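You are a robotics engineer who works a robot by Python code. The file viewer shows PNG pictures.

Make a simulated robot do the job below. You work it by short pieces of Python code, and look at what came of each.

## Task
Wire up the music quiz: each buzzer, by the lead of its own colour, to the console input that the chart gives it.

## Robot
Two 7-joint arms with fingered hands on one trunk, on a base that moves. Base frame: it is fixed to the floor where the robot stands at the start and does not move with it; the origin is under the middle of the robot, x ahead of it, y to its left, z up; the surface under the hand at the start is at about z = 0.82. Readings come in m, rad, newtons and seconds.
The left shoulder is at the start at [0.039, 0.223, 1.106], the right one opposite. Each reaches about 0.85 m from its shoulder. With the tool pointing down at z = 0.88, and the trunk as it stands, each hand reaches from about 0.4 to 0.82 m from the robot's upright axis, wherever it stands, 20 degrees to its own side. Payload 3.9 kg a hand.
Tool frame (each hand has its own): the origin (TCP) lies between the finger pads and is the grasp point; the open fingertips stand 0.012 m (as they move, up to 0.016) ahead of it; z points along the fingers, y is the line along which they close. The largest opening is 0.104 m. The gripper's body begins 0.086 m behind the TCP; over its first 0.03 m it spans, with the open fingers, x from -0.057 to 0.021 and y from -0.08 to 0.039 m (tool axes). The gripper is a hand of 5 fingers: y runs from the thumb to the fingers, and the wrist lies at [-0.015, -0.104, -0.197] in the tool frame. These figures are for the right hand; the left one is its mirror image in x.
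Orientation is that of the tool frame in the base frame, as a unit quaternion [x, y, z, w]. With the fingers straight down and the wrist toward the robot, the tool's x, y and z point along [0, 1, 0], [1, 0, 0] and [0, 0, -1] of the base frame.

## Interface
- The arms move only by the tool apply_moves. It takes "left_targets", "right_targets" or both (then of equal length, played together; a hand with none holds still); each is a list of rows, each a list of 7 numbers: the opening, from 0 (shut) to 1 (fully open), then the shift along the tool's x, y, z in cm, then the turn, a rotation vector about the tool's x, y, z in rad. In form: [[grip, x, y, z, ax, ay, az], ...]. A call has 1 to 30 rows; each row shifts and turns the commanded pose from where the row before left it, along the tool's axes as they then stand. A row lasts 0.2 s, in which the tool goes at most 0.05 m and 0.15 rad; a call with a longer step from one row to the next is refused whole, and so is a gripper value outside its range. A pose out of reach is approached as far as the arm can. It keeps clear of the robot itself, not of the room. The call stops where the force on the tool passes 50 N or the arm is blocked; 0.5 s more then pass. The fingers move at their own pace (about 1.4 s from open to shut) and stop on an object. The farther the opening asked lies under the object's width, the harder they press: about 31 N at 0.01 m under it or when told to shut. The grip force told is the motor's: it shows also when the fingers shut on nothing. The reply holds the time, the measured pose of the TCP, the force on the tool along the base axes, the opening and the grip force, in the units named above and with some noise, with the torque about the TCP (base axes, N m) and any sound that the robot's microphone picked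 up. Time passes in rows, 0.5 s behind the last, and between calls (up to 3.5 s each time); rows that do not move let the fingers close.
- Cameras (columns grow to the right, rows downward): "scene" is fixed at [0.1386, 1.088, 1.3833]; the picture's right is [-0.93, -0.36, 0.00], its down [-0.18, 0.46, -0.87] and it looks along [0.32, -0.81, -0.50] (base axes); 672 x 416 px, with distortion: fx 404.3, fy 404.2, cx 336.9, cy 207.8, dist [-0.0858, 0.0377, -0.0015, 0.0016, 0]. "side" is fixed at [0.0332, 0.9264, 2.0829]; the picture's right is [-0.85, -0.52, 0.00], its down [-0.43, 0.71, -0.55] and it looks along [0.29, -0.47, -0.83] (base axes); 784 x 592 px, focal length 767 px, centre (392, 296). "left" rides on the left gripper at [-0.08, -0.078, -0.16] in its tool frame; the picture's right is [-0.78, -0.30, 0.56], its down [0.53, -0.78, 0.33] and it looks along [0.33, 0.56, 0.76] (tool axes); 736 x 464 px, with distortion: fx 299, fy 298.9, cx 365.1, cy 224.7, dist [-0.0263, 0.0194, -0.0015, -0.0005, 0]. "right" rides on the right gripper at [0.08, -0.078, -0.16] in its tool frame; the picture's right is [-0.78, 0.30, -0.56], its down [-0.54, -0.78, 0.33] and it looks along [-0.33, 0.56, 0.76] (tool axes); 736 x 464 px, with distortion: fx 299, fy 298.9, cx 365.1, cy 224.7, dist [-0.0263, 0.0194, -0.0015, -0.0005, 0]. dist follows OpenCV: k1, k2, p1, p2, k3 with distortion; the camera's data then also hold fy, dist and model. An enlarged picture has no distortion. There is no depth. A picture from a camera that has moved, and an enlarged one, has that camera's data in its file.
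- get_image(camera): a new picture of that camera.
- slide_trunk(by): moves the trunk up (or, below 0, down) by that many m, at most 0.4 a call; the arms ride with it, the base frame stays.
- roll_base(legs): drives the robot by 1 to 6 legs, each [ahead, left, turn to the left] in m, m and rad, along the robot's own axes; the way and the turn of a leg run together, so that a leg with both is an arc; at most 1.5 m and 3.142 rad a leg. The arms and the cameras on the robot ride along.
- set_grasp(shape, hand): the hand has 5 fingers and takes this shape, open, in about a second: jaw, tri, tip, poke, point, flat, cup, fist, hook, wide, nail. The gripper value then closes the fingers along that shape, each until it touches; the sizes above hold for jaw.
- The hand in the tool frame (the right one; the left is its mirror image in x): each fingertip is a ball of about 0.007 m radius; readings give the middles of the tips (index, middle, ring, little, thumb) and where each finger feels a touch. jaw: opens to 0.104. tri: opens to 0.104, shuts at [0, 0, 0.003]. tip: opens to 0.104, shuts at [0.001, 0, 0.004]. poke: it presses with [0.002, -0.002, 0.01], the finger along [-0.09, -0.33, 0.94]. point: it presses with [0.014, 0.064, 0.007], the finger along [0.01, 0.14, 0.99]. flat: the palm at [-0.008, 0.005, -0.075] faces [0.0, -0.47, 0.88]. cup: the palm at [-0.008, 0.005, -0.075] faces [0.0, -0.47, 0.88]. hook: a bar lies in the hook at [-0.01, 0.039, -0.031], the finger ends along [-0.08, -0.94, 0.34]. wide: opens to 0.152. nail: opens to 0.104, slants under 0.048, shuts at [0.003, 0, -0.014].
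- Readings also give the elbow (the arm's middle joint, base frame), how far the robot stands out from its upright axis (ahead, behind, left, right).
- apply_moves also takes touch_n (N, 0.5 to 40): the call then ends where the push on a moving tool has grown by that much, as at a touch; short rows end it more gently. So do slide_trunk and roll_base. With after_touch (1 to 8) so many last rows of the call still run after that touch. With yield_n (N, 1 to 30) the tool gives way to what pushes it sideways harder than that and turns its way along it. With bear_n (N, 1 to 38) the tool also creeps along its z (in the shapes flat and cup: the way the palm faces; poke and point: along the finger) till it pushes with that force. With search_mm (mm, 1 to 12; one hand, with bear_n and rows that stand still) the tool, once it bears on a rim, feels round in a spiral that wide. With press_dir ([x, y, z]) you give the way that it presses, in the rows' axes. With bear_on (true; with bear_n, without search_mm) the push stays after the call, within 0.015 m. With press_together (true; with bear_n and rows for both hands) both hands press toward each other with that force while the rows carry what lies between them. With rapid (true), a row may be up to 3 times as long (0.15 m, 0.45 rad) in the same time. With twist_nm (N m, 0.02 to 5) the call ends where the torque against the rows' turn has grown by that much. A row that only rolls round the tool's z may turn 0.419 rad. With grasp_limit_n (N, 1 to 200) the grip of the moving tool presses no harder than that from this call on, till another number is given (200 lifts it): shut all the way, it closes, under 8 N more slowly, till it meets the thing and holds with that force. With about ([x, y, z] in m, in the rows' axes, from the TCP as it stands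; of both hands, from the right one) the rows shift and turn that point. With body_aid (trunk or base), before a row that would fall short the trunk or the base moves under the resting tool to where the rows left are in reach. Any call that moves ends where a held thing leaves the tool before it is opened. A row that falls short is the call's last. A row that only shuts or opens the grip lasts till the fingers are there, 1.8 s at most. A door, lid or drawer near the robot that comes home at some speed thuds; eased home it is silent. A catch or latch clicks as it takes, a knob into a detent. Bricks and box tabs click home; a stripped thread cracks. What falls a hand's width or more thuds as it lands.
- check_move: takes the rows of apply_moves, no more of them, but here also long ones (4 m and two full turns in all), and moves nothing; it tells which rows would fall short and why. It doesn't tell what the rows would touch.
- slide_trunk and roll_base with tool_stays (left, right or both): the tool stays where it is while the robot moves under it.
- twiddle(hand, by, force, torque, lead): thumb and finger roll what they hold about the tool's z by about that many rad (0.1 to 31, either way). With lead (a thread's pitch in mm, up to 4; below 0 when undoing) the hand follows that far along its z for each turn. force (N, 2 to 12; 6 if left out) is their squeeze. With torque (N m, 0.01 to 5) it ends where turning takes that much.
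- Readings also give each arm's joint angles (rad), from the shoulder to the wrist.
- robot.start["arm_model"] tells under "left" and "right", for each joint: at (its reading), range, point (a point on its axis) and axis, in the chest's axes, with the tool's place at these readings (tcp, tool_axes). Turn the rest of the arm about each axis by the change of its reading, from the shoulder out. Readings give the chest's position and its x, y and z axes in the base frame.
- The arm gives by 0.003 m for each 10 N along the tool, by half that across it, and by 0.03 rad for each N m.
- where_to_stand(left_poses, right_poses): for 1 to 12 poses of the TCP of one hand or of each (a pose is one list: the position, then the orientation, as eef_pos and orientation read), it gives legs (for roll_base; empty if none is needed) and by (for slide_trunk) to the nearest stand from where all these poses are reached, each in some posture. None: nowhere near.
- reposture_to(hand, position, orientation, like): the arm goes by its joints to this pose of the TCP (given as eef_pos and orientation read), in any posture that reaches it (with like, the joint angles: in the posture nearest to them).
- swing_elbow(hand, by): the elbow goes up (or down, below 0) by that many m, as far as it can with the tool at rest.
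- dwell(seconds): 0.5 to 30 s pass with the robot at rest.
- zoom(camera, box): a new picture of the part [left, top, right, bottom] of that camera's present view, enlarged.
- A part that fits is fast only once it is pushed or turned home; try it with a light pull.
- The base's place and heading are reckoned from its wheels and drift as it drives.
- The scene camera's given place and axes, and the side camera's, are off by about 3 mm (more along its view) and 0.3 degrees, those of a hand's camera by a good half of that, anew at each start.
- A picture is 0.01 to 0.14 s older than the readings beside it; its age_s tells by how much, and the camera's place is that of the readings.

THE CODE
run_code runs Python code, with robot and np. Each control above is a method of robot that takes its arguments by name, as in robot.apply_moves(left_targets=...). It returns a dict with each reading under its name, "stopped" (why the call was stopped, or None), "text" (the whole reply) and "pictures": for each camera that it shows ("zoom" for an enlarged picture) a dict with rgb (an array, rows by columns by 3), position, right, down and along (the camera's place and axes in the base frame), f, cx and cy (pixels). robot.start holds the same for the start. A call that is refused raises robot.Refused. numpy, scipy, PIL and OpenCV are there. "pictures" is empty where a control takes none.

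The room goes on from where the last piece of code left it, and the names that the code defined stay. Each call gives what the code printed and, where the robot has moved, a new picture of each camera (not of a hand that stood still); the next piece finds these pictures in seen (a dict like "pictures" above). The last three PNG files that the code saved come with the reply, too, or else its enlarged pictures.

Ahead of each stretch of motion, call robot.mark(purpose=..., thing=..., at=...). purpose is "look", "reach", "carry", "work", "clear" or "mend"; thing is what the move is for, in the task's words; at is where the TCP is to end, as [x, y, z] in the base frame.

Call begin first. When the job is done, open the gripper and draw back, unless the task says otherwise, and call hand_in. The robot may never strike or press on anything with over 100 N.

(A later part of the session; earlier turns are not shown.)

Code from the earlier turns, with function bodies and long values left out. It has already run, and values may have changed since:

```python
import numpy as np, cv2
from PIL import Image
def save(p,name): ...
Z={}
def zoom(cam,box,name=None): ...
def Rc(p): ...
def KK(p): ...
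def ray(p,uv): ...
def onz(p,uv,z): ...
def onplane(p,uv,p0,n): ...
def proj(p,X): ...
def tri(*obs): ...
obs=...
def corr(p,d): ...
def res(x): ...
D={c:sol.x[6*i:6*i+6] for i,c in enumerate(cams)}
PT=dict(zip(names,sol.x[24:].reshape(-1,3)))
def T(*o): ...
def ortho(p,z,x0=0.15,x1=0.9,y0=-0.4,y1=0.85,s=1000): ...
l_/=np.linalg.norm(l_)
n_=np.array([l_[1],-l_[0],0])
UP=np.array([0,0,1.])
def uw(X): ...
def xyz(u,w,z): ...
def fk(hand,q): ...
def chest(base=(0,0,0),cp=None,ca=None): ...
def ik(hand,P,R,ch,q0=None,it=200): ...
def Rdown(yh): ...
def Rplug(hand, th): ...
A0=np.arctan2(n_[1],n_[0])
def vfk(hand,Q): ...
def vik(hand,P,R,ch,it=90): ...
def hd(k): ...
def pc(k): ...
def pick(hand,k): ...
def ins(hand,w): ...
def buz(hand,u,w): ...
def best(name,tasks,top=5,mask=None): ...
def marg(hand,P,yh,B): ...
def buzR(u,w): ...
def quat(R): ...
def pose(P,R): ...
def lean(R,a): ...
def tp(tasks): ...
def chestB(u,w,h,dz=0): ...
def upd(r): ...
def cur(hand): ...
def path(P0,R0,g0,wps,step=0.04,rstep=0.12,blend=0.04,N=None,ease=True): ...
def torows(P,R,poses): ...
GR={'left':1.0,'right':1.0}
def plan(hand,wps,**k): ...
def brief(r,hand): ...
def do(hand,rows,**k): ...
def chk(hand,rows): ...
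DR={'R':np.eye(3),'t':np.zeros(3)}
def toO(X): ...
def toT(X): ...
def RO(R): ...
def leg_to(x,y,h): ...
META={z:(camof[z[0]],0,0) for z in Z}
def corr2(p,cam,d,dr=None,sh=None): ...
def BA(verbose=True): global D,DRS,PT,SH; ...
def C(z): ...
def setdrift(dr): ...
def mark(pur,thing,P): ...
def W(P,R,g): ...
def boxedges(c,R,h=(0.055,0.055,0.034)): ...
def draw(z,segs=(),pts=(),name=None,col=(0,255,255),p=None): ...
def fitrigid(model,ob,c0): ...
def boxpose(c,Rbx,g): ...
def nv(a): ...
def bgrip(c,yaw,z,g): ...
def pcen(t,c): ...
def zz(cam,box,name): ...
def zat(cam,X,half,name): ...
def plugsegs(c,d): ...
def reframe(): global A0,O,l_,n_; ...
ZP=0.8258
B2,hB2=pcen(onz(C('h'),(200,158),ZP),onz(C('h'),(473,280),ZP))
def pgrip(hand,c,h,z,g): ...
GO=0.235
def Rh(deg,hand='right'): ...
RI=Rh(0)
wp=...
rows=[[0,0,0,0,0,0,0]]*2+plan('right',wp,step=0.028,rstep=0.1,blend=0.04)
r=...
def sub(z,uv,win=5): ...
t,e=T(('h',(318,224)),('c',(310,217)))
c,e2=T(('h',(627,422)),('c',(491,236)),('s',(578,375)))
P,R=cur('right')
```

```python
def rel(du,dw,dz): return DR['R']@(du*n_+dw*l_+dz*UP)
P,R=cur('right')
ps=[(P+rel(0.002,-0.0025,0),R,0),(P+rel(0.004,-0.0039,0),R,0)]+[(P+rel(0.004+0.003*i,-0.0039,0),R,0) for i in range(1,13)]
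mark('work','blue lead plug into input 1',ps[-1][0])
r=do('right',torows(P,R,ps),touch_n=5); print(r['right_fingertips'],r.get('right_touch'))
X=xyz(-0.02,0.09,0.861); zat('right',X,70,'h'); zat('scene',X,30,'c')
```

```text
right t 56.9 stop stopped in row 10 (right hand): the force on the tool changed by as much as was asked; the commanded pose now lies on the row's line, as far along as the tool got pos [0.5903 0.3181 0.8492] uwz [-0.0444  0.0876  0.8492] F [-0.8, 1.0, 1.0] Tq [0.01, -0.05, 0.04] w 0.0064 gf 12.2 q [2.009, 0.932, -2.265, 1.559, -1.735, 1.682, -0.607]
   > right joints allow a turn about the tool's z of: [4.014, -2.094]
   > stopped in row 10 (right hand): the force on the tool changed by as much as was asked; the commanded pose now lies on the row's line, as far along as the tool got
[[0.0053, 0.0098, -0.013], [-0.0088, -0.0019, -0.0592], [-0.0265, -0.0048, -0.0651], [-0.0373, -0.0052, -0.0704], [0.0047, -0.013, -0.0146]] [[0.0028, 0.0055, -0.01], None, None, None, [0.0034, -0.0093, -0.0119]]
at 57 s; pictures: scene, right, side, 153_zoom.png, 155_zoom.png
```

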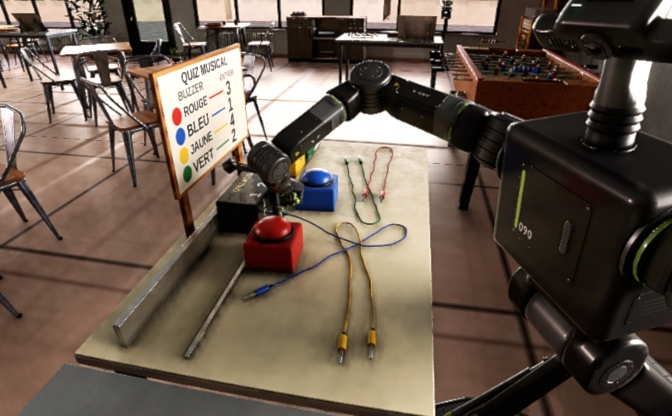

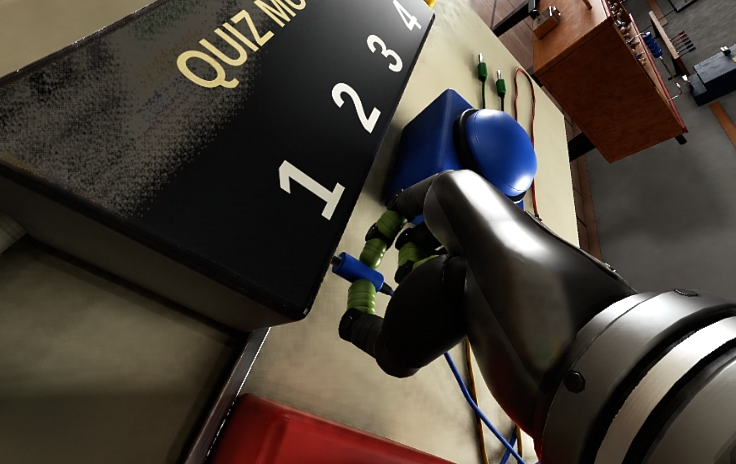

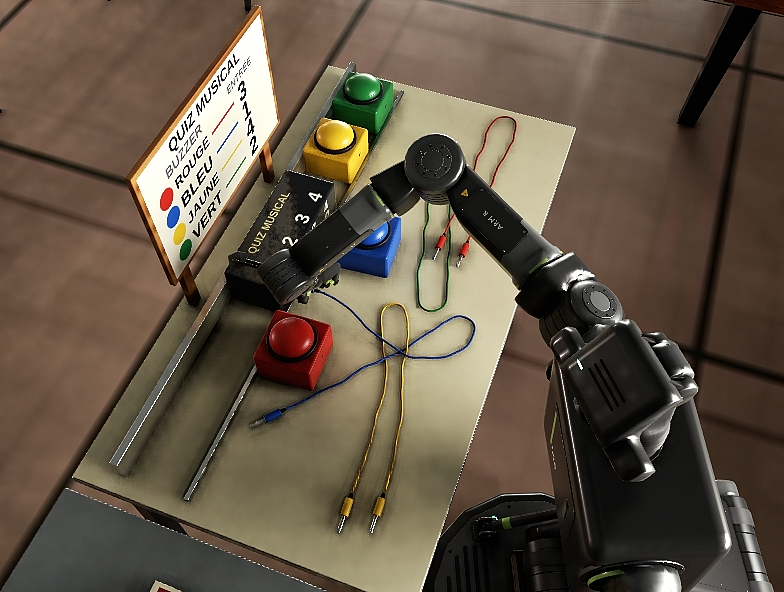

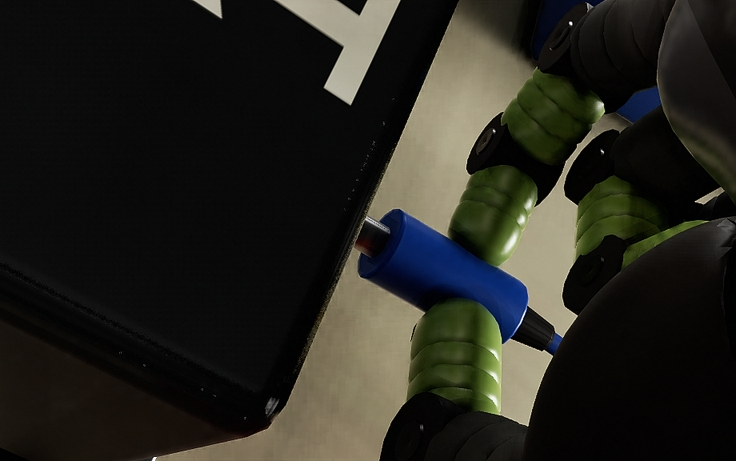

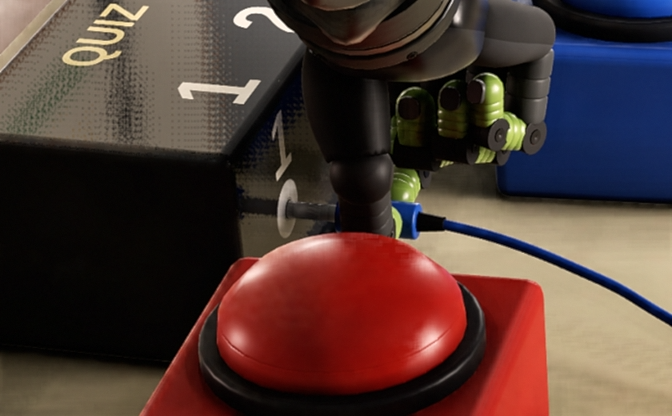

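```python
P,R=cur('right')
ps=[(P+rel(0.002*i,0,0),R,0) for i in range(1,13)]
r=do('right',torows(P,R,ps),touch_n=14); print(r['right_fingertips'],r.get('right_touch'))
X=xyz(-0.02,0.09,0.861); zat('right',X,70,'h'); zat('scene',X,30,'c')
```

```text
right t 59.7 stop None pos [0.6102 0.3218 0.852 ] uwz [-0.0241  0.0872  0.852 ] F [-12.3, 1.1, 1.8] Tq [0.0, -0.12, 0.07] w 0.0064 gf 12.2 q [1.979, 0.89, -2.253, 1.45, -1.726, 1.662, -0.672]
   > right joints allow a turn about the tool's z of: [4.014, -2.094]
[[0.0053, 0.0098, -0.013], [-0.0088, -0.0019, -0.0592], [-0.0265, -0.0048, -0.0651], [-0.0373, -0.0052, -0.0704], [0.0019, -0.0139, -0.0139]] [[0.0016, 0.0039, -0.0107], None, None, None, [0.0019, -0.009, -0.0117]]
at 60 s; pictures: scene, right, side, 159_zoom.png, 161_zoom.png
```

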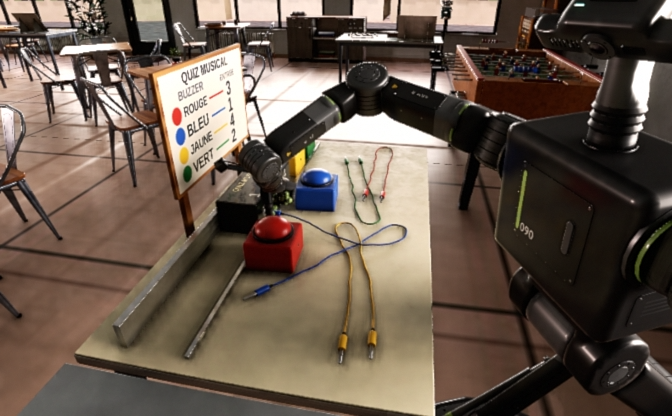

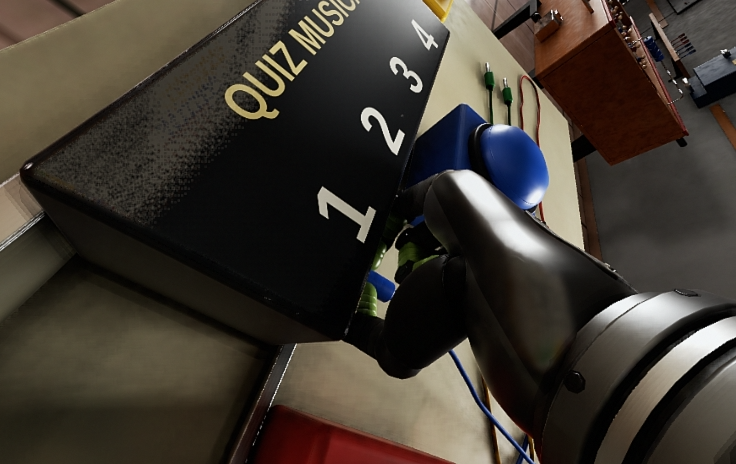

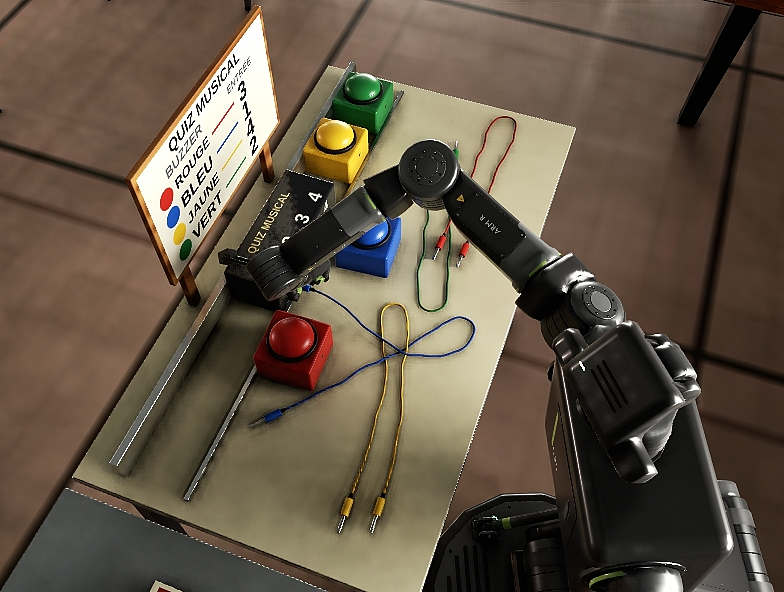

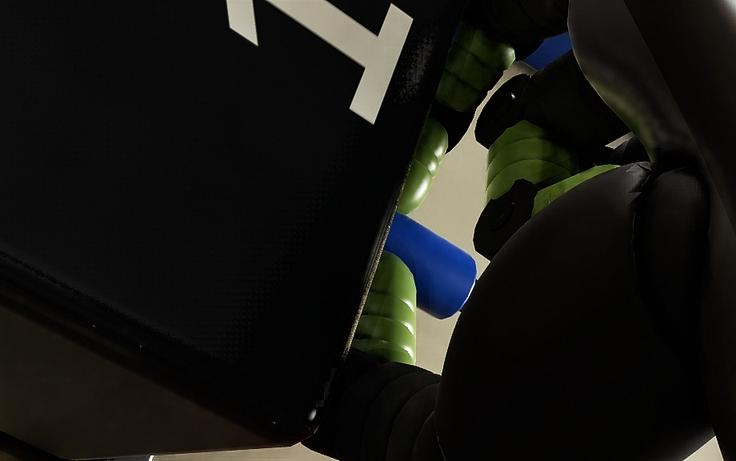

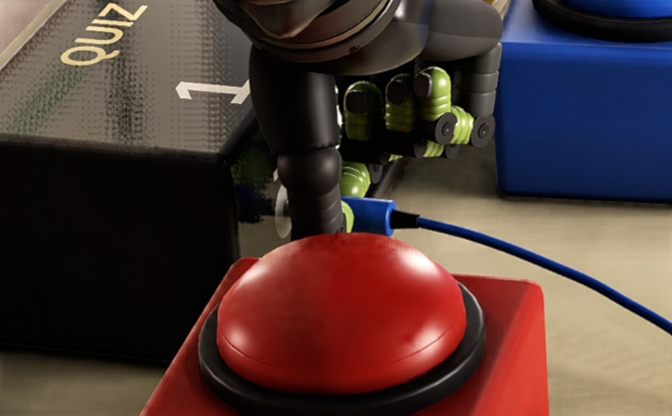

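```python
print(uw(onplane(C('c'),(417,220),PT['j1'],l_)))
P,R=cur('right')
ps=[(P+rel(-0.003,0,-0.002),R,0.21),(P+rel(-0.004,0,-0.002),R,0.21),(P+rel(-0.011,0.001,-0.002),R,0.21),(P+rel(-0.019,0.001,-0.002),R,0.21)]
rows=torows(P,R,ps)+[[0,0,0,0,0,0,0]]
mark('mend','blue lead plug into input 1',ps[-1][0])
r=do('right',rows,grasp_limit_n=30); print(r['right_fingertips'],r.get('right_touch'))
X=xyz(-0.02,0.09,0.861); zat('right',X,70,'h'); zat('scene',X,30,'c')
```

```text
[-0.0504  0.09    0.8617]
right t 62.6 stop None pos [0.5968 0.3195 0.8498] uwz [-0.0377  0.0877  0.8498] F [-1.2, 1.8, 1.2] Tq [-0.05, -0.01, 0.01] w 0.0044 gf 30.4 q [1.993, 0.922, -2.255, 1.531, -1.737, 1.679, -0.621]
   > right joints allow a turn about the tool's z of: [4.014, -2.094]
[[0.0037, 0.0084, -0.0125], [-0.0077, -0.0034, -0.0544], [-0.0248, -0.0063, -0.0623], [-0.0357, -0.007, -0.0669], [0.0015, -0.0142, -0.0155]] [[0.0039, 0.004, -0.0127], None, None, None, [0.0028, -0.0091, -0.0147]]
at 63 s; pictures: scene, right, side, 165_zoom.png, 167_zoom.png
```

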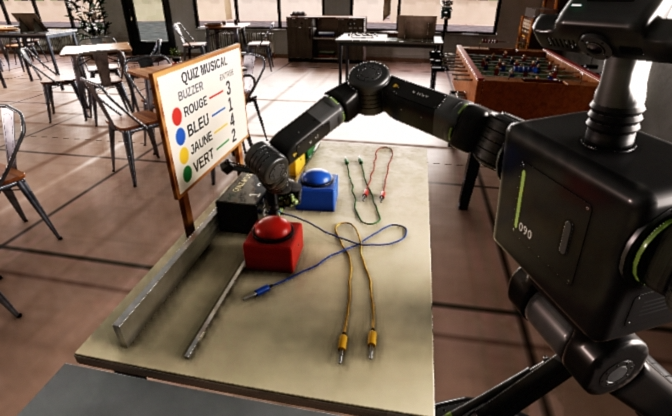

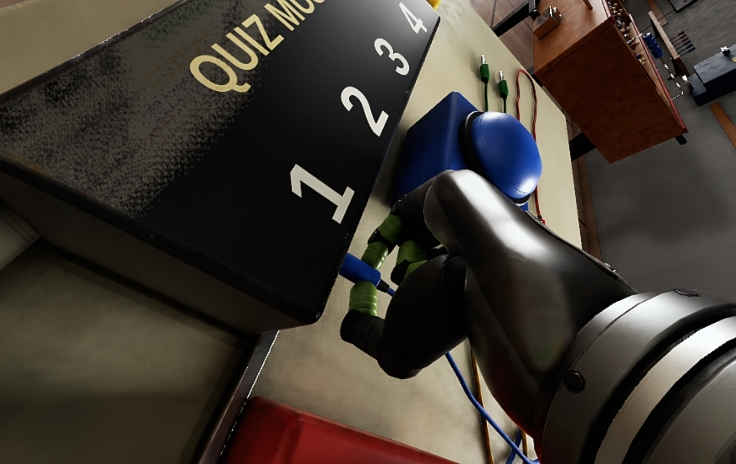

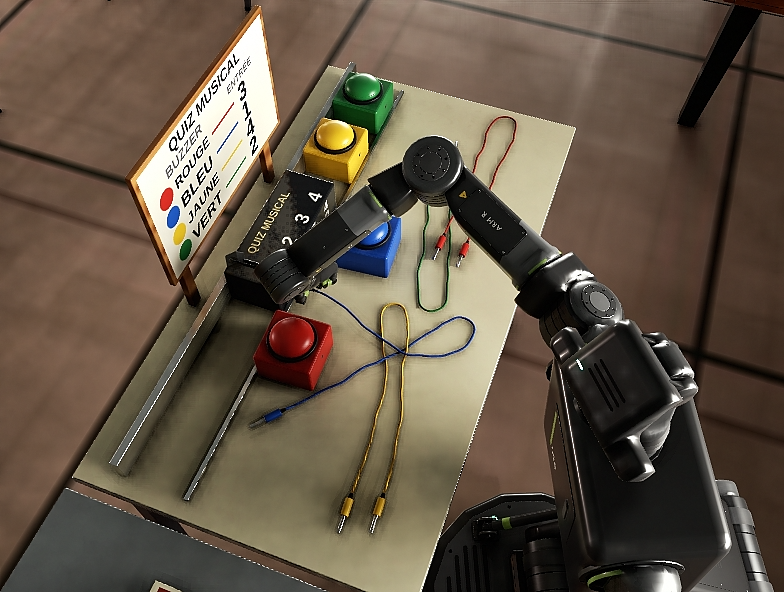

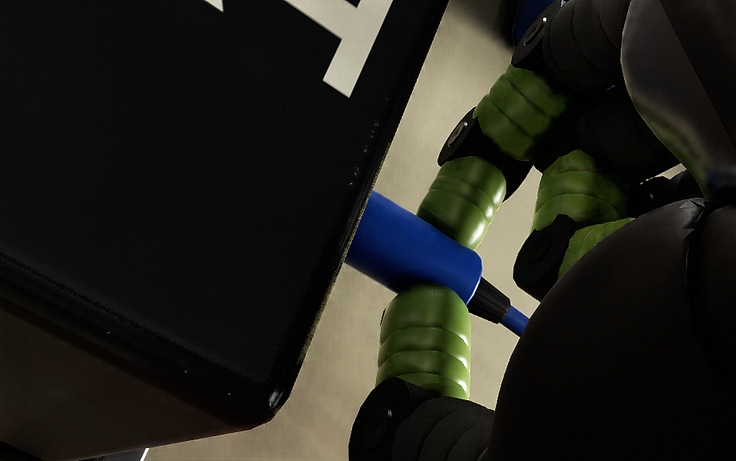

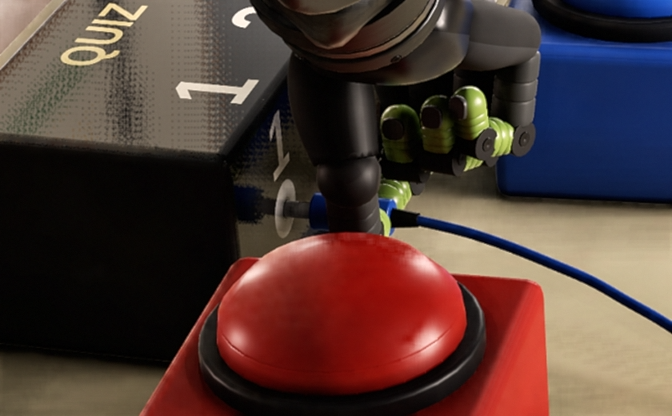

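```python
P,R=cur('right')
ps=[(P+rel(0.0012*i,0,0),R,0) for i in range(1,15)]
mark('work','blue lead plug into input 1',ps[-1][0])
r=do('right',torows(P,R,ps),touch_n=22); print(r['right_fingertips'],r.get('right_touch'))
X=xyz(-0.02,0.09,0.861); zat('right',X,70,'h'); zat('scene',X,30,'c')
```

```text
right t 65.8 stop None pos [0.6062 0.3207 0.8483] uwz [-0.0283  0.0869  0.8483] F [-14.0, -1.2, 2.2] Tq [0.02, -0.23, -0.11] w 0.0038 gf 29.9 q [1.972, 0.894, -2.246, 1.463, -1.73, 1.667, -0.656]
   > right joints allow a turn about the tool's z of: [4.014, -2.094]
[[0.0025, 0.008, -0.0117], [-0.0077, -0.0019, -0.0592], [-0.0246, -0.0055, -0.0644], [-0.0373, -0.0055, -0.071], [-0.0004, -0.0127, -0.0149]] [[0.0027, 0.005, -0.0122], None, None, None, [0.0005, -0.009, -0.0148]]
at 66 s; pictures: scene, right, side, 171_zoom.png, 173_zoom.png
```

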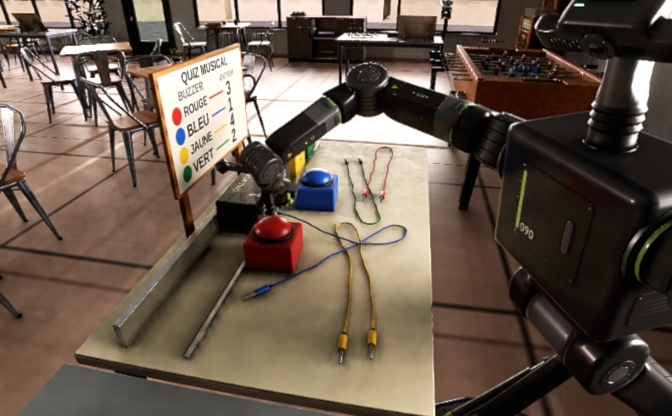

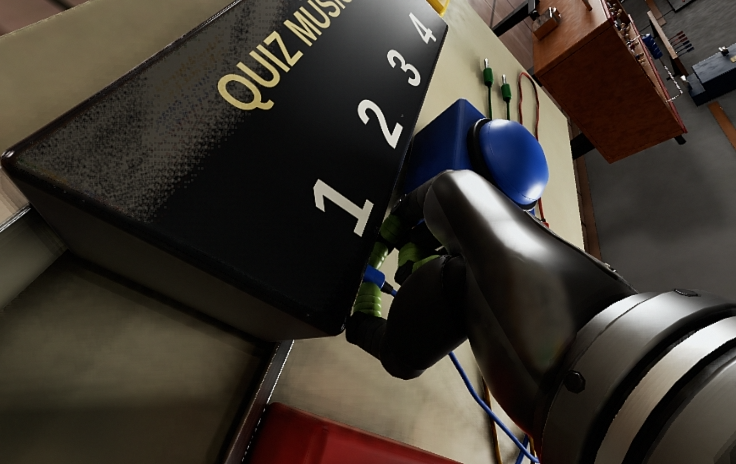

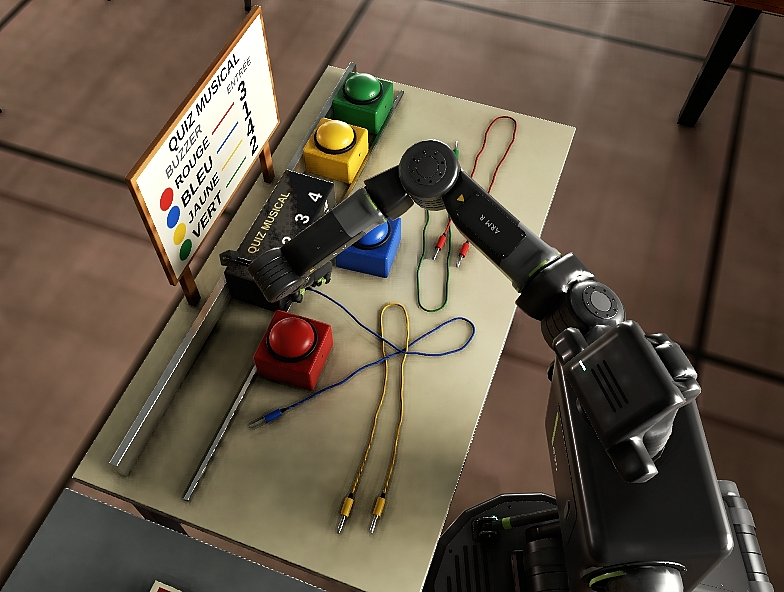

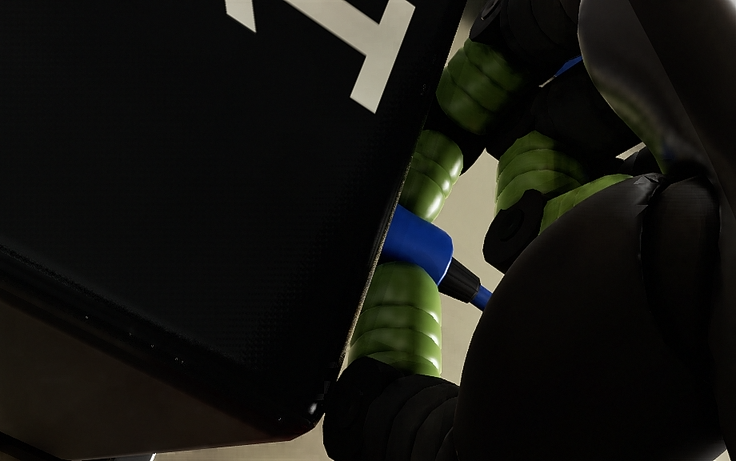

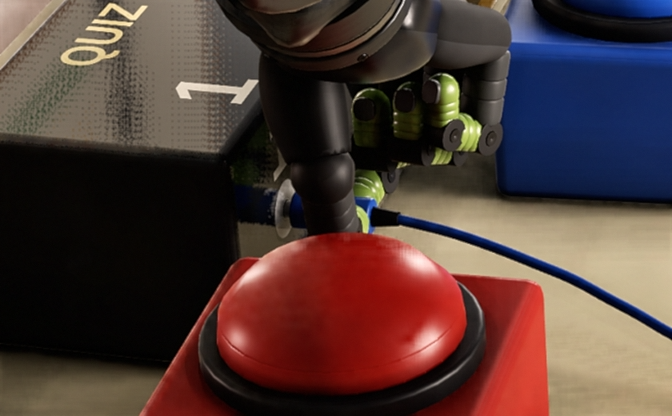

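```python
print(uw(onplane(C('c'),(399,218.5),PT['j1'],l_)))
P,R=cur('right')
ps=[(P+rel(0.001*i,0,0),R,0) for i in range(1,10)]
r=do('right',torows(P,R,ps),touch_n=11); print(r['right_fingertips'],r.get('right_touch'))
X=xyz(-0.02,0.09,0.861); zat('scene',X,30,'c')
```

```text
[-0.0435  0.09    0.8616]
right t 67.9 stop None pos [0.6109 0.3228 0.849 ] uwz [-0.0232  0.0881  0.849 ] F [-21.7, -2.4, 3.4] Tq [0.04, -0.32, -0.11] w 0.0038 gf 30.4 q [1.958, 0.876, -2.243, 1.422, -1.724, 1.662, -0.677]
   > right joints allow a turn about the tool's z of: [4.014, -2.094]
   > heard: snap
[[0.0025, 0.008, -0.0117], [-0.0077, -0.0019, -0.0592], [-0.0246, -0.0055, -0.0644], [-0.0373, -0.0055, -0.071], [-0.0008, -0.0132, -0.016]] [[0.0029, 0.005, -0.0131], None, None, None, [-0.0013, -0.0094, -0.0153]]
at 68 s; pictures: scene, right, side, 177_zoom.png
```

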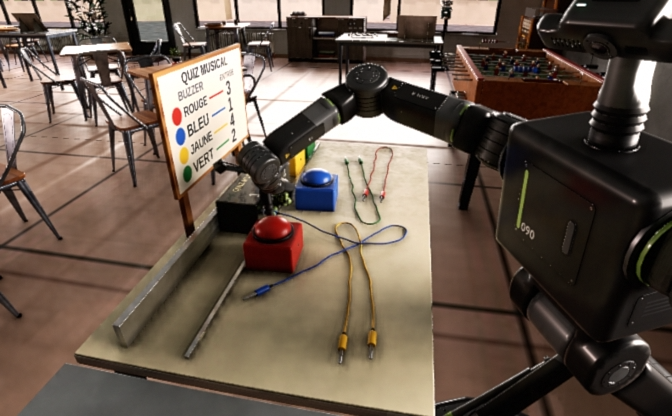

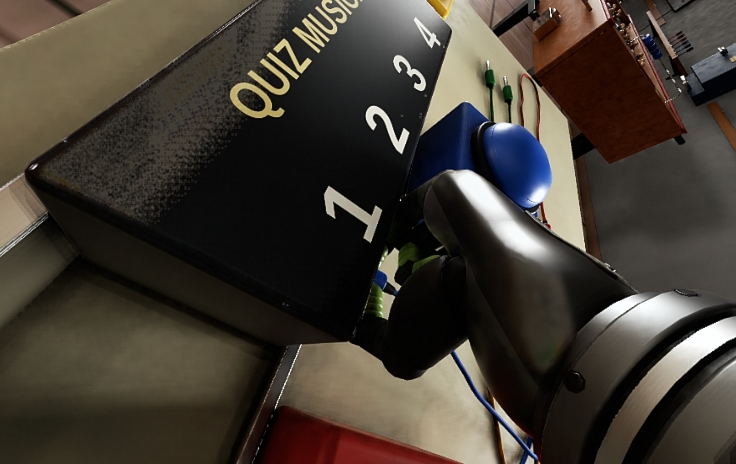

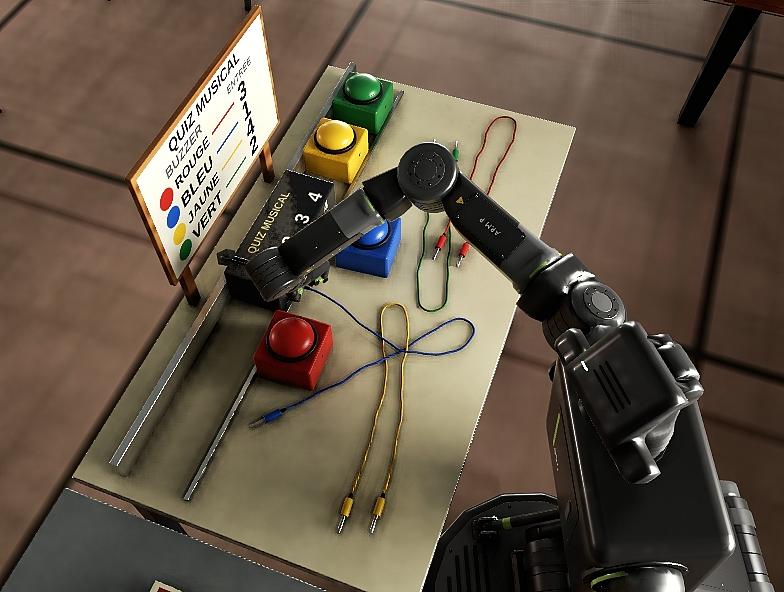

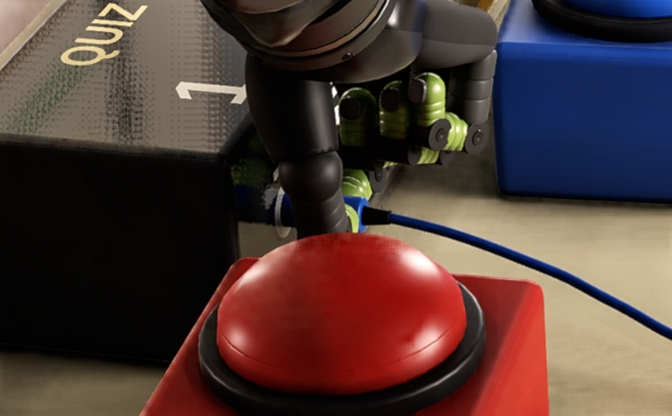

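```python
P,R=cur('right')
ps=[(P+rel(-d,0,0),R,0) for d in (0.004,0.008,0.011,0.013,0.0145,0.0145,0.0145)]
r=do('right',torows(P,R,ps)); print(r['right_fingertips'],r.get('right_touch'))
X=xyz(-0.04,0.09,0.871); zat('scene',X,30,'c'); zat('side',X,35,'s')
```

```text
right t 69.4 stop None pos [0.6086 0.3225 0.8471] uwz [-0.0256  0.0882  0.8471] F [3.3, 1.3, 0.9] Tq [-0.01, -0.01, 0.01] w 0.0033 gf 30.2 q [1.974, 0.899, -2.241, 1.47, -1.733, 1.67, -0.653]
   > right joints allow a turn about the tool's z of: [4.014, -2.094]
[[0.0037, 0.0089, -0.0113], [-0.0077, -0.0019, -0.0592], [-0.0246, -0.0055, -0.0644], [-0.0373, -0.0055, -0.071], [0.0011, -0.0135, -0.0156]] [[0.0037, 0.0048, -0.0133], None, None, None, [0.0005, -0.0091, -0.0149]]
at 69 s; pictures: scene, left, side, 181_zoom.png, 183_zoom.png
```

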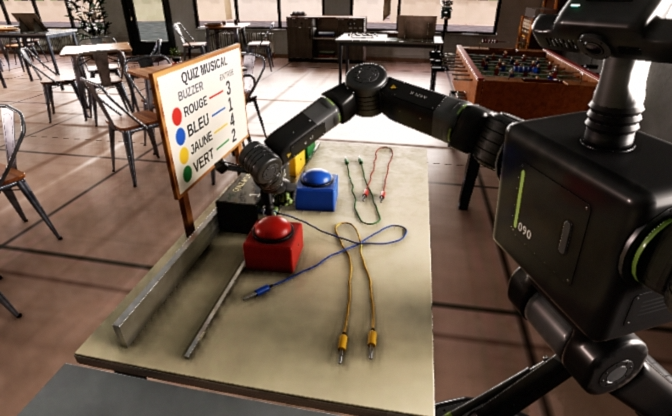

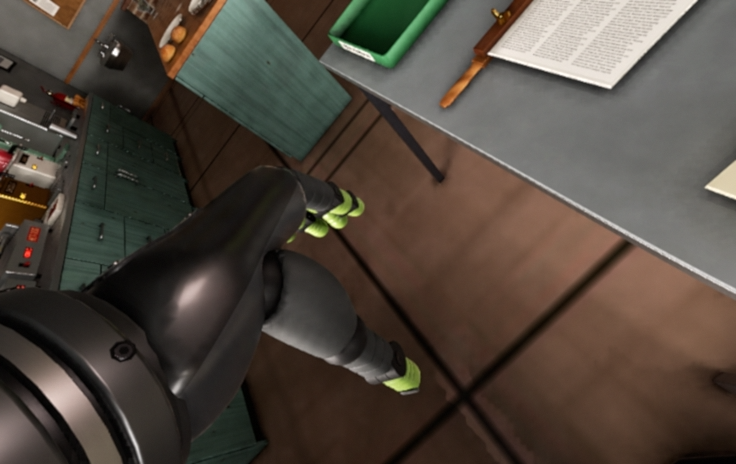

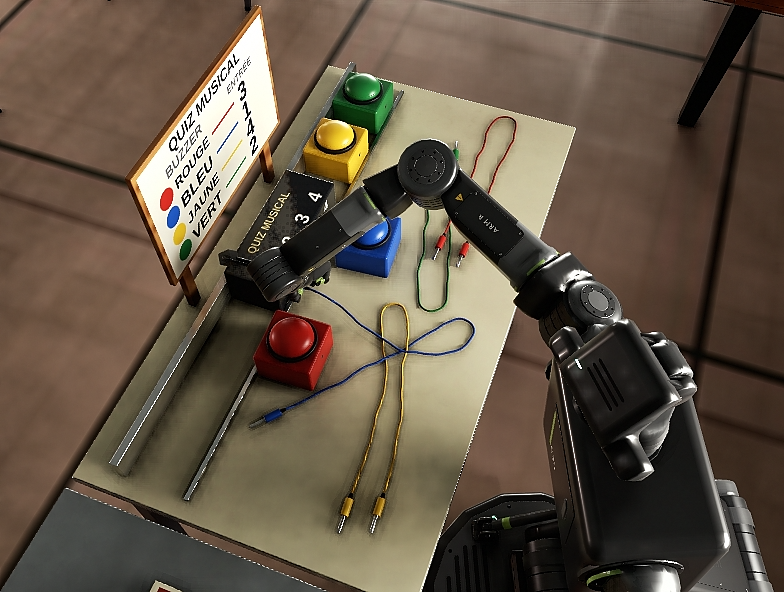

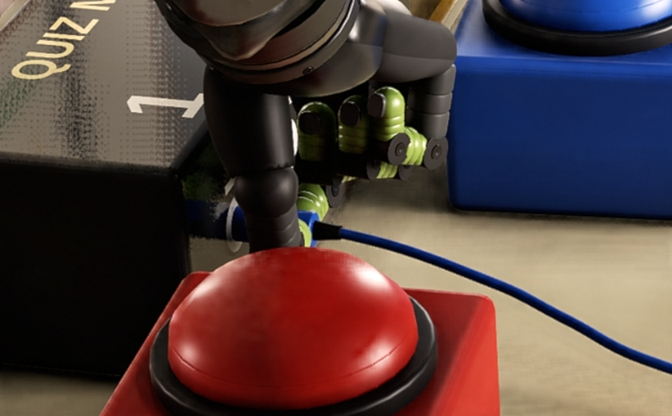

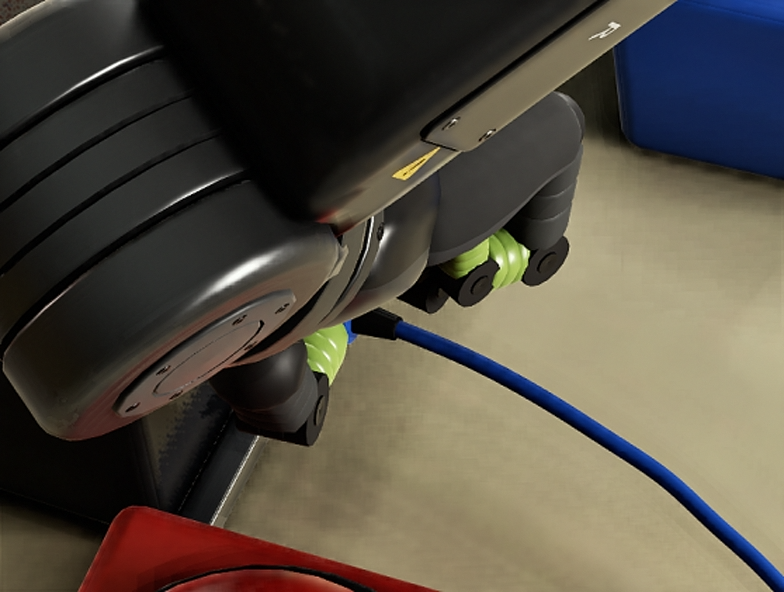

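```python
P,R=cur('right')
for nm,a,b in [('little PIP',(436,152),(548,263)),('little DIP',(401,151),(479,286)),('cable',(342,233),(400,329))]:
    X,e=T(('c',a),('s',b)); print(nm,uw(X),R.T@(toO(X)-P),e)
print(uw(onplane(C('c'),(342,233),PT['j1'],l_)))
for nm,uv,x0 in [('ring DIP',(372,173),-0.032),('ring PIP',(405,174),-0.035),('mid DIP',(337,168),-0.015)]:
    X=onplane(C('c'),uv,toT(P+R@[x0,0,0]),n_); print(nm,R.T@(toO(X)-P))
Image.fromarray(ortho(corr(seen['side'],D['side']),0.823)).save('o_side.png')
```

```text
little PIP [-0.0758  0.0816  0.8943] [-0.05    0.0064 -0.0476] [0.2, 0.2]
little DIP [-0.0672  0.0976  0.9026] [-0.0413 -0.0096 -0.0557] [0.2, 0.2]
cable [-0.0402  0.0898  0.8609] [-0.0145 -0.0017 -0.0139] [0.1, 0.1]
[-0.0401  0.09    0.861 ]
ring DIP [-0.0317 -0.0142 -0.0481]
ring PIP [-0.0348  0.0147 -0.0323]
mid DIP [-0.0147 -0.0032 -0.0423]
at 69 s; pictures: o_side.png
```

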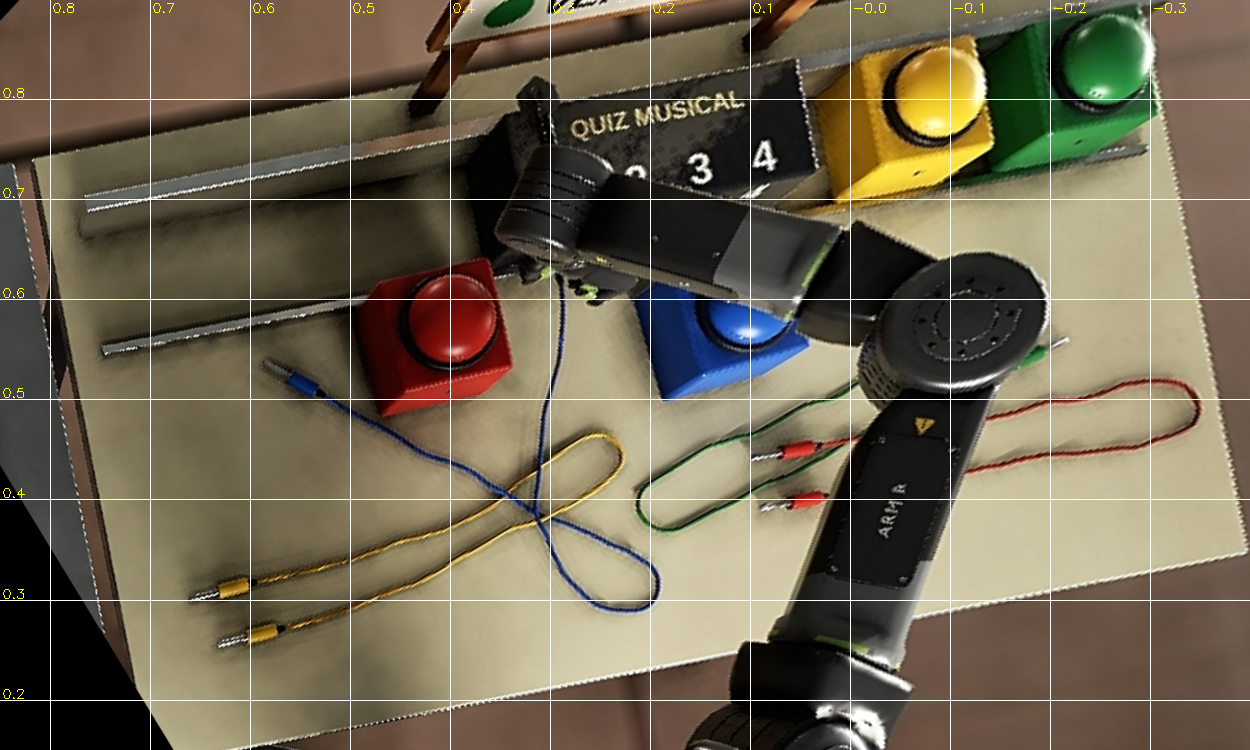

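```python
zat('side',xyz(-0.26,-0.12,0.826),40,'s'); zat('scene',xyz(-0.26,-0.12,0.826),25,'c')
R1,hR1=pcen(PT['R1t'],PT['R1c']); R2,hR2=pcen(PT['R2t'],PT['R2c']); print(uw(R1),np.degrees(hR1),uw(R2),np.degrees(hR2))
P,R=cur('right'); GR['right']=GO
wp=[(P+rel(-0.004,0,0.03),R,GO),(P+rel(-0.05,0,0.085),R,GO),W(xyz(-0.2,0.0,0.95),Rh(40),GO),W(R1*[1,1,0]+[0,0,0.925],Rplug('right',hR1),GO)]
rows=plan('right',wp,step=0.04,blend=0.04); chk('right',rows)
wp2=wp+[W(R1*[1,1,0]+[0,0,0.831],Rplug('right',hR1),GO)]; chk('right',plan('right',wp2))
wp2=wp+[W(R2*[1,1,0]+[0,0,0.831],Rplug('right',hR2),GO)]; chk('right',plan('right',wp2))
```

```text
[-0.2342 -0.1292  0.8266] 99.92402738243524 [-0.2851 -0.1287  0.8266] 100.54059562925792
18 every row is in reach
20 every row is in reach
21 every row is in reach
at 69 s; pictures: scene, side, 186_zoom.png, 188_zoom.png
```

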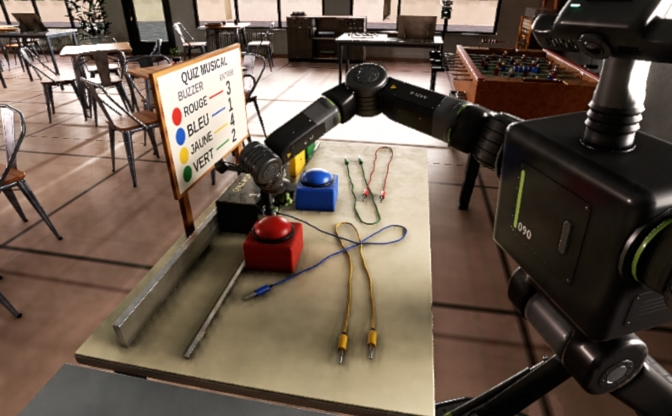

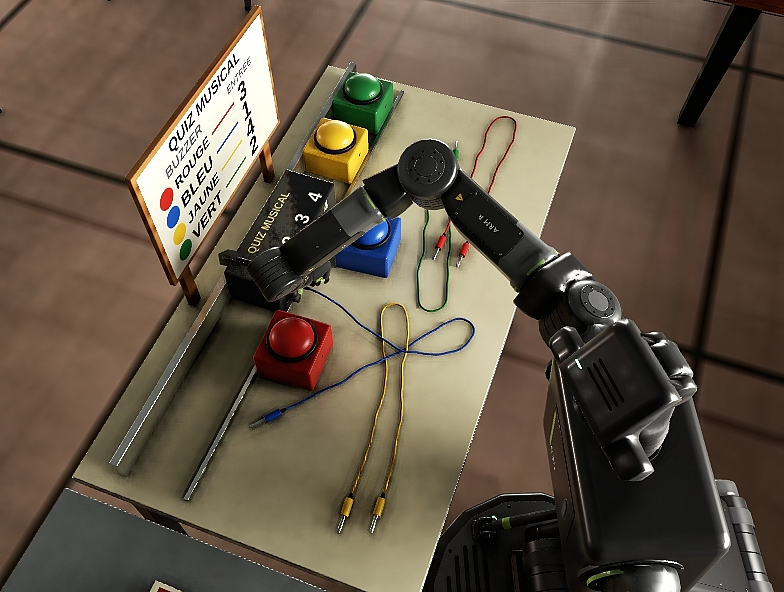

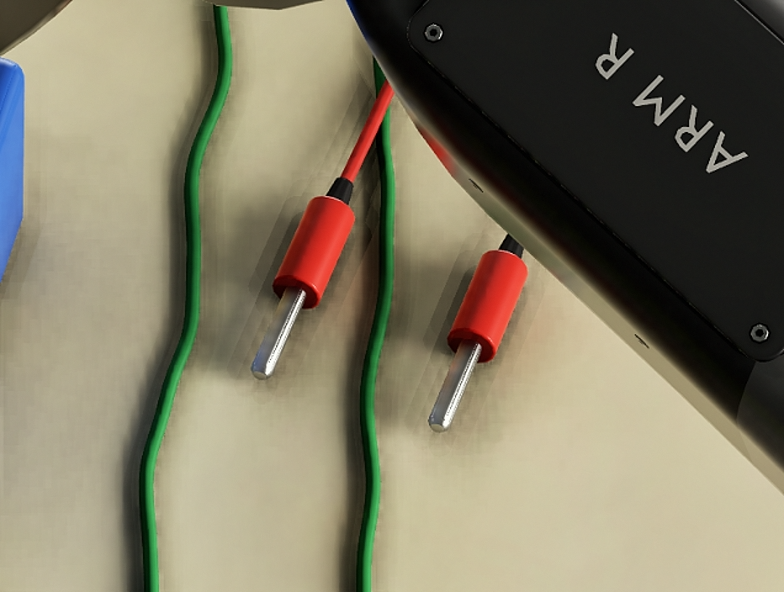

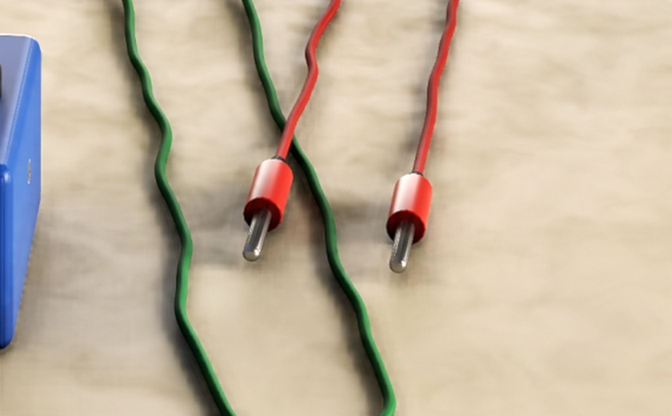

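```python
for uv in [(386,150),(388,200),(386,250),(382,300),(370,370),(367,420)]: print('g2',uw(onz(C('s'),uv,0.821)))
for uv in [(196,170),(192,250),(188,330),(165,400)]: print('g1',uw(onz(C('s'),uv,0.821)))
print(uw(onz(C('s'),(261,373),ZP)),uw(onz(C('s'),(344,180),ZP)))
P,R=cur('right')
mark('clear','blue lead plug',P+rel(-0.05,0,0.085))
rel0=[(P+rel(0.001,0,0),R,GO)]*2
wp=[(P+rel(-0.003,0,0.03),R,GO),(P+rel(-0.05,0,0.085),R,GO),W(xyz(-0.2,0.0,0.955),Rh(40),0.4),W(R1*[1,1,0]+[0,0,0.925],Rplug('right',hR1),0.5)]
rows=torows(P,R,rel0)+torows(rel0[0][0],R,path(rel0[0][0],R,GO,wp,step=0.04,blend=0.04))
r=do('right',rows)
mark('reach','red lead plug',toO(R1))
r=upd(robot.set_grasp(shape='tip',hand='right')); GR['right']=1; brief(r,'right'); print(r['right_fingertips'])
zat('right',R1,60,'h'); zat('scene',xyz(-0.02,0.09,0.861),30,'c')
```

```text
g2 [-0.2408 -0.1739  0.821 ]
g2 [-0.2468 -0.1572  0.821 ]
g2 [-0.2518 -0.1402  0.821 ]
g2 [-0.2562 -0.1232  0.821 ]
g2 [-0.2606 -0.0992  0.821 ]
g2 [-0.2651 -0.0829  0.821 ]
g1 [-0.1928 -0.1484  0.821 ]
g1 [-0.201  -0.1213  0.821 ]
g1 [-0.2091 -0.0947  0.821 ]
g1 [-0.2111 -0.0699  0.821 ]
[-0.2337 -0.0844  0.8258] [-0.2339 -0.1559  0.8258]
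right t 75.3 stop None pos [0.4449 0.0665 0.9275] uwz [-0.2375 -0.1295  0.9275] F [0.6, 0.7, -0.8] Tq [0.0, -0.02, -0.02] w 0.0511 gf 0.0 q [2.176, 2.367, -1.632, 2.126, -1.817, 1.372, -3.002]
   > right joints allow a turn about the tool's z of: [6.283, 0.0]
right t 76.2 stop None pos [0.4448 0.0665 0.9273] uwz [-0.2376 -0.1295  0.9273] F [-0.2, 0.8, -0.5] Tq [-0.01, 0.0, 0.01] w 0.0926 gf 0.0 q [2.175, 2.367, -1.632, 2.126, -1.817, 1.372, -3.002]
[[-0.0001, 0.0577, 0.0016], [-0.0079, -0.0045, -0.0483], [-0.0255, -0.0075, -0.0561], [-0.0368, -0.009, -0.0608], [0.0012, -0.0589, 0.0026]]
at 76 s; pictures: scene, right, side, 196_zoom.png, 198_zoom.png
```

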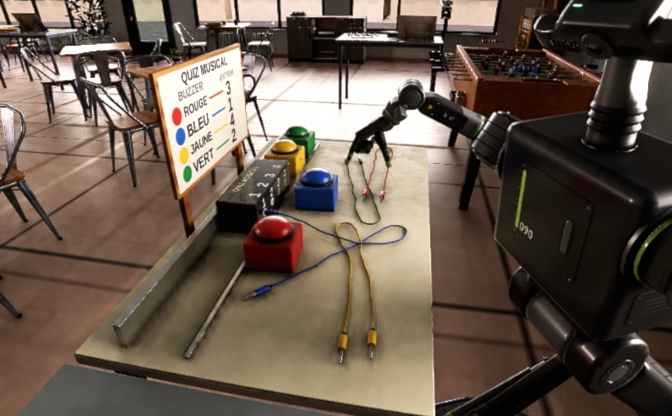

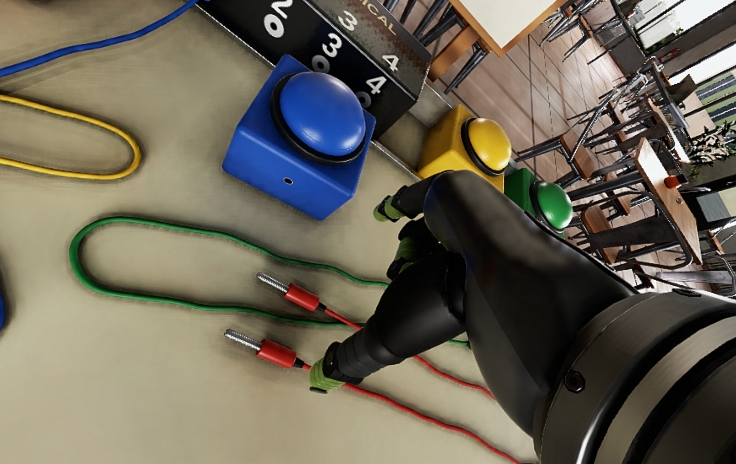

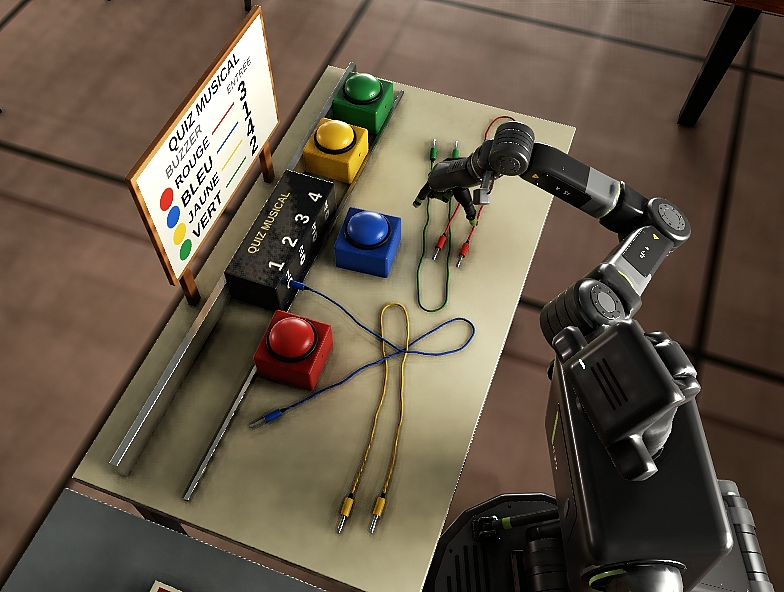

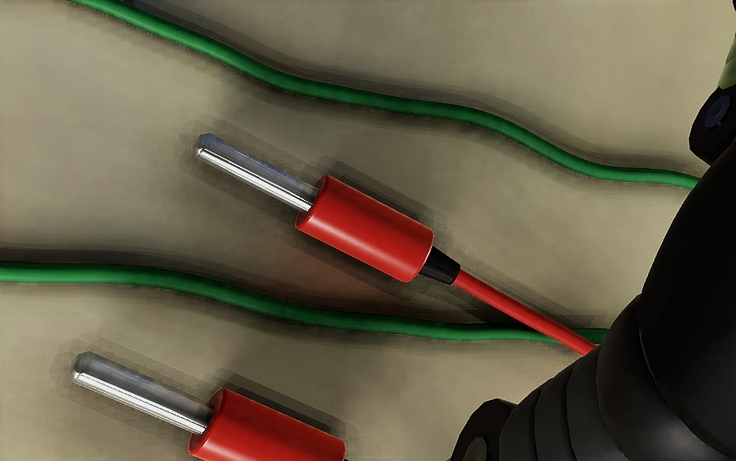

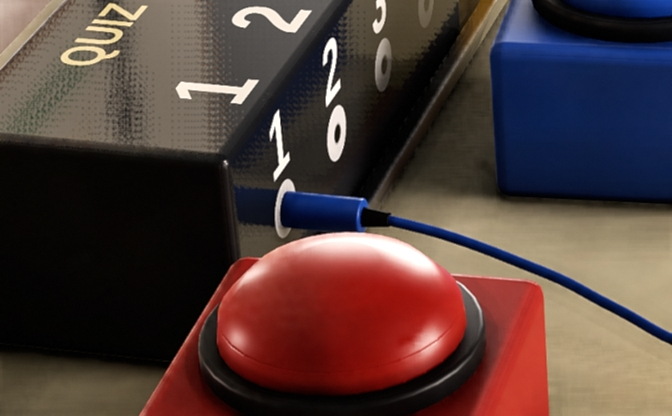

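```python
R1,hR1=pcen(onz(C('h'),(201,146),ZP),onz(C('h'),(455,274),ZP)); print(uw(R1),np.degrees(hR1))
for uv in [(200,287),(280,310),(340,322),(400,329)]: print('g2',uw(onz(C('h'),uv,0.821)))
def pg(hand,c,h,back,z,g): return W(c*np.array([1,1,0])-back*nv(h)+[0,0,z],Rplug(hand,h),g)
GT=0.205
wp=[pg('right',R1,hR1,-0.022,0.875,GT),pg('right',R1,hR1,-0.024,0.8345,GT)]
rows=plan('right',wp,step=0.018,blend=0.02)
rows[0][0]=0.5
for i in range(1,len(rows)): rows[i][0]=GT
if chk('right',rows):
    r=do('right',rows); print(r['right_fingertips'],r.get('right_touch'))
    zat('right',R1,60,'h'); zat('scene',R1,20,'c')
```

```text
[-0.2342 -0.1292  0.8258] 100.88401766539951
g2 [-0.2606 -0.0998  0.821 ]
g2 [-0.258  -0.1185  0.821 ]
g2 [-0.2548 -0.1328  0.821 ]
g2 [-0.2504 -0.1474  0.821 ]
8 every row is in reach
right t 78.4 stop None pos [0.4443 0.0913 0.833 ] uwz [-0.2331 -0.1051  0.833 ] F [0.4, 0.3, -1.0] Tq [-0.02, 0.01, -0.03] w 0.0208 gf 0.0 q [1.85, 2.349, -1.892, 2.155, -1.967, 0.862, -2.84]
   > right joints allow a turn about the tool's z of: [5.934, 0.0]
[[0.0, 0.0172, 0.0034], [-0.0089, -0.0033, -0.0467], [-0.0254, -0.0075, -0.0554], [-0.036, -0.008, -0.0619], [0.0016, -0.0173, 0.003]] None
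at 79 s; pictures: scene, right, side, 203_zoom.png, 205_zoom.png
```

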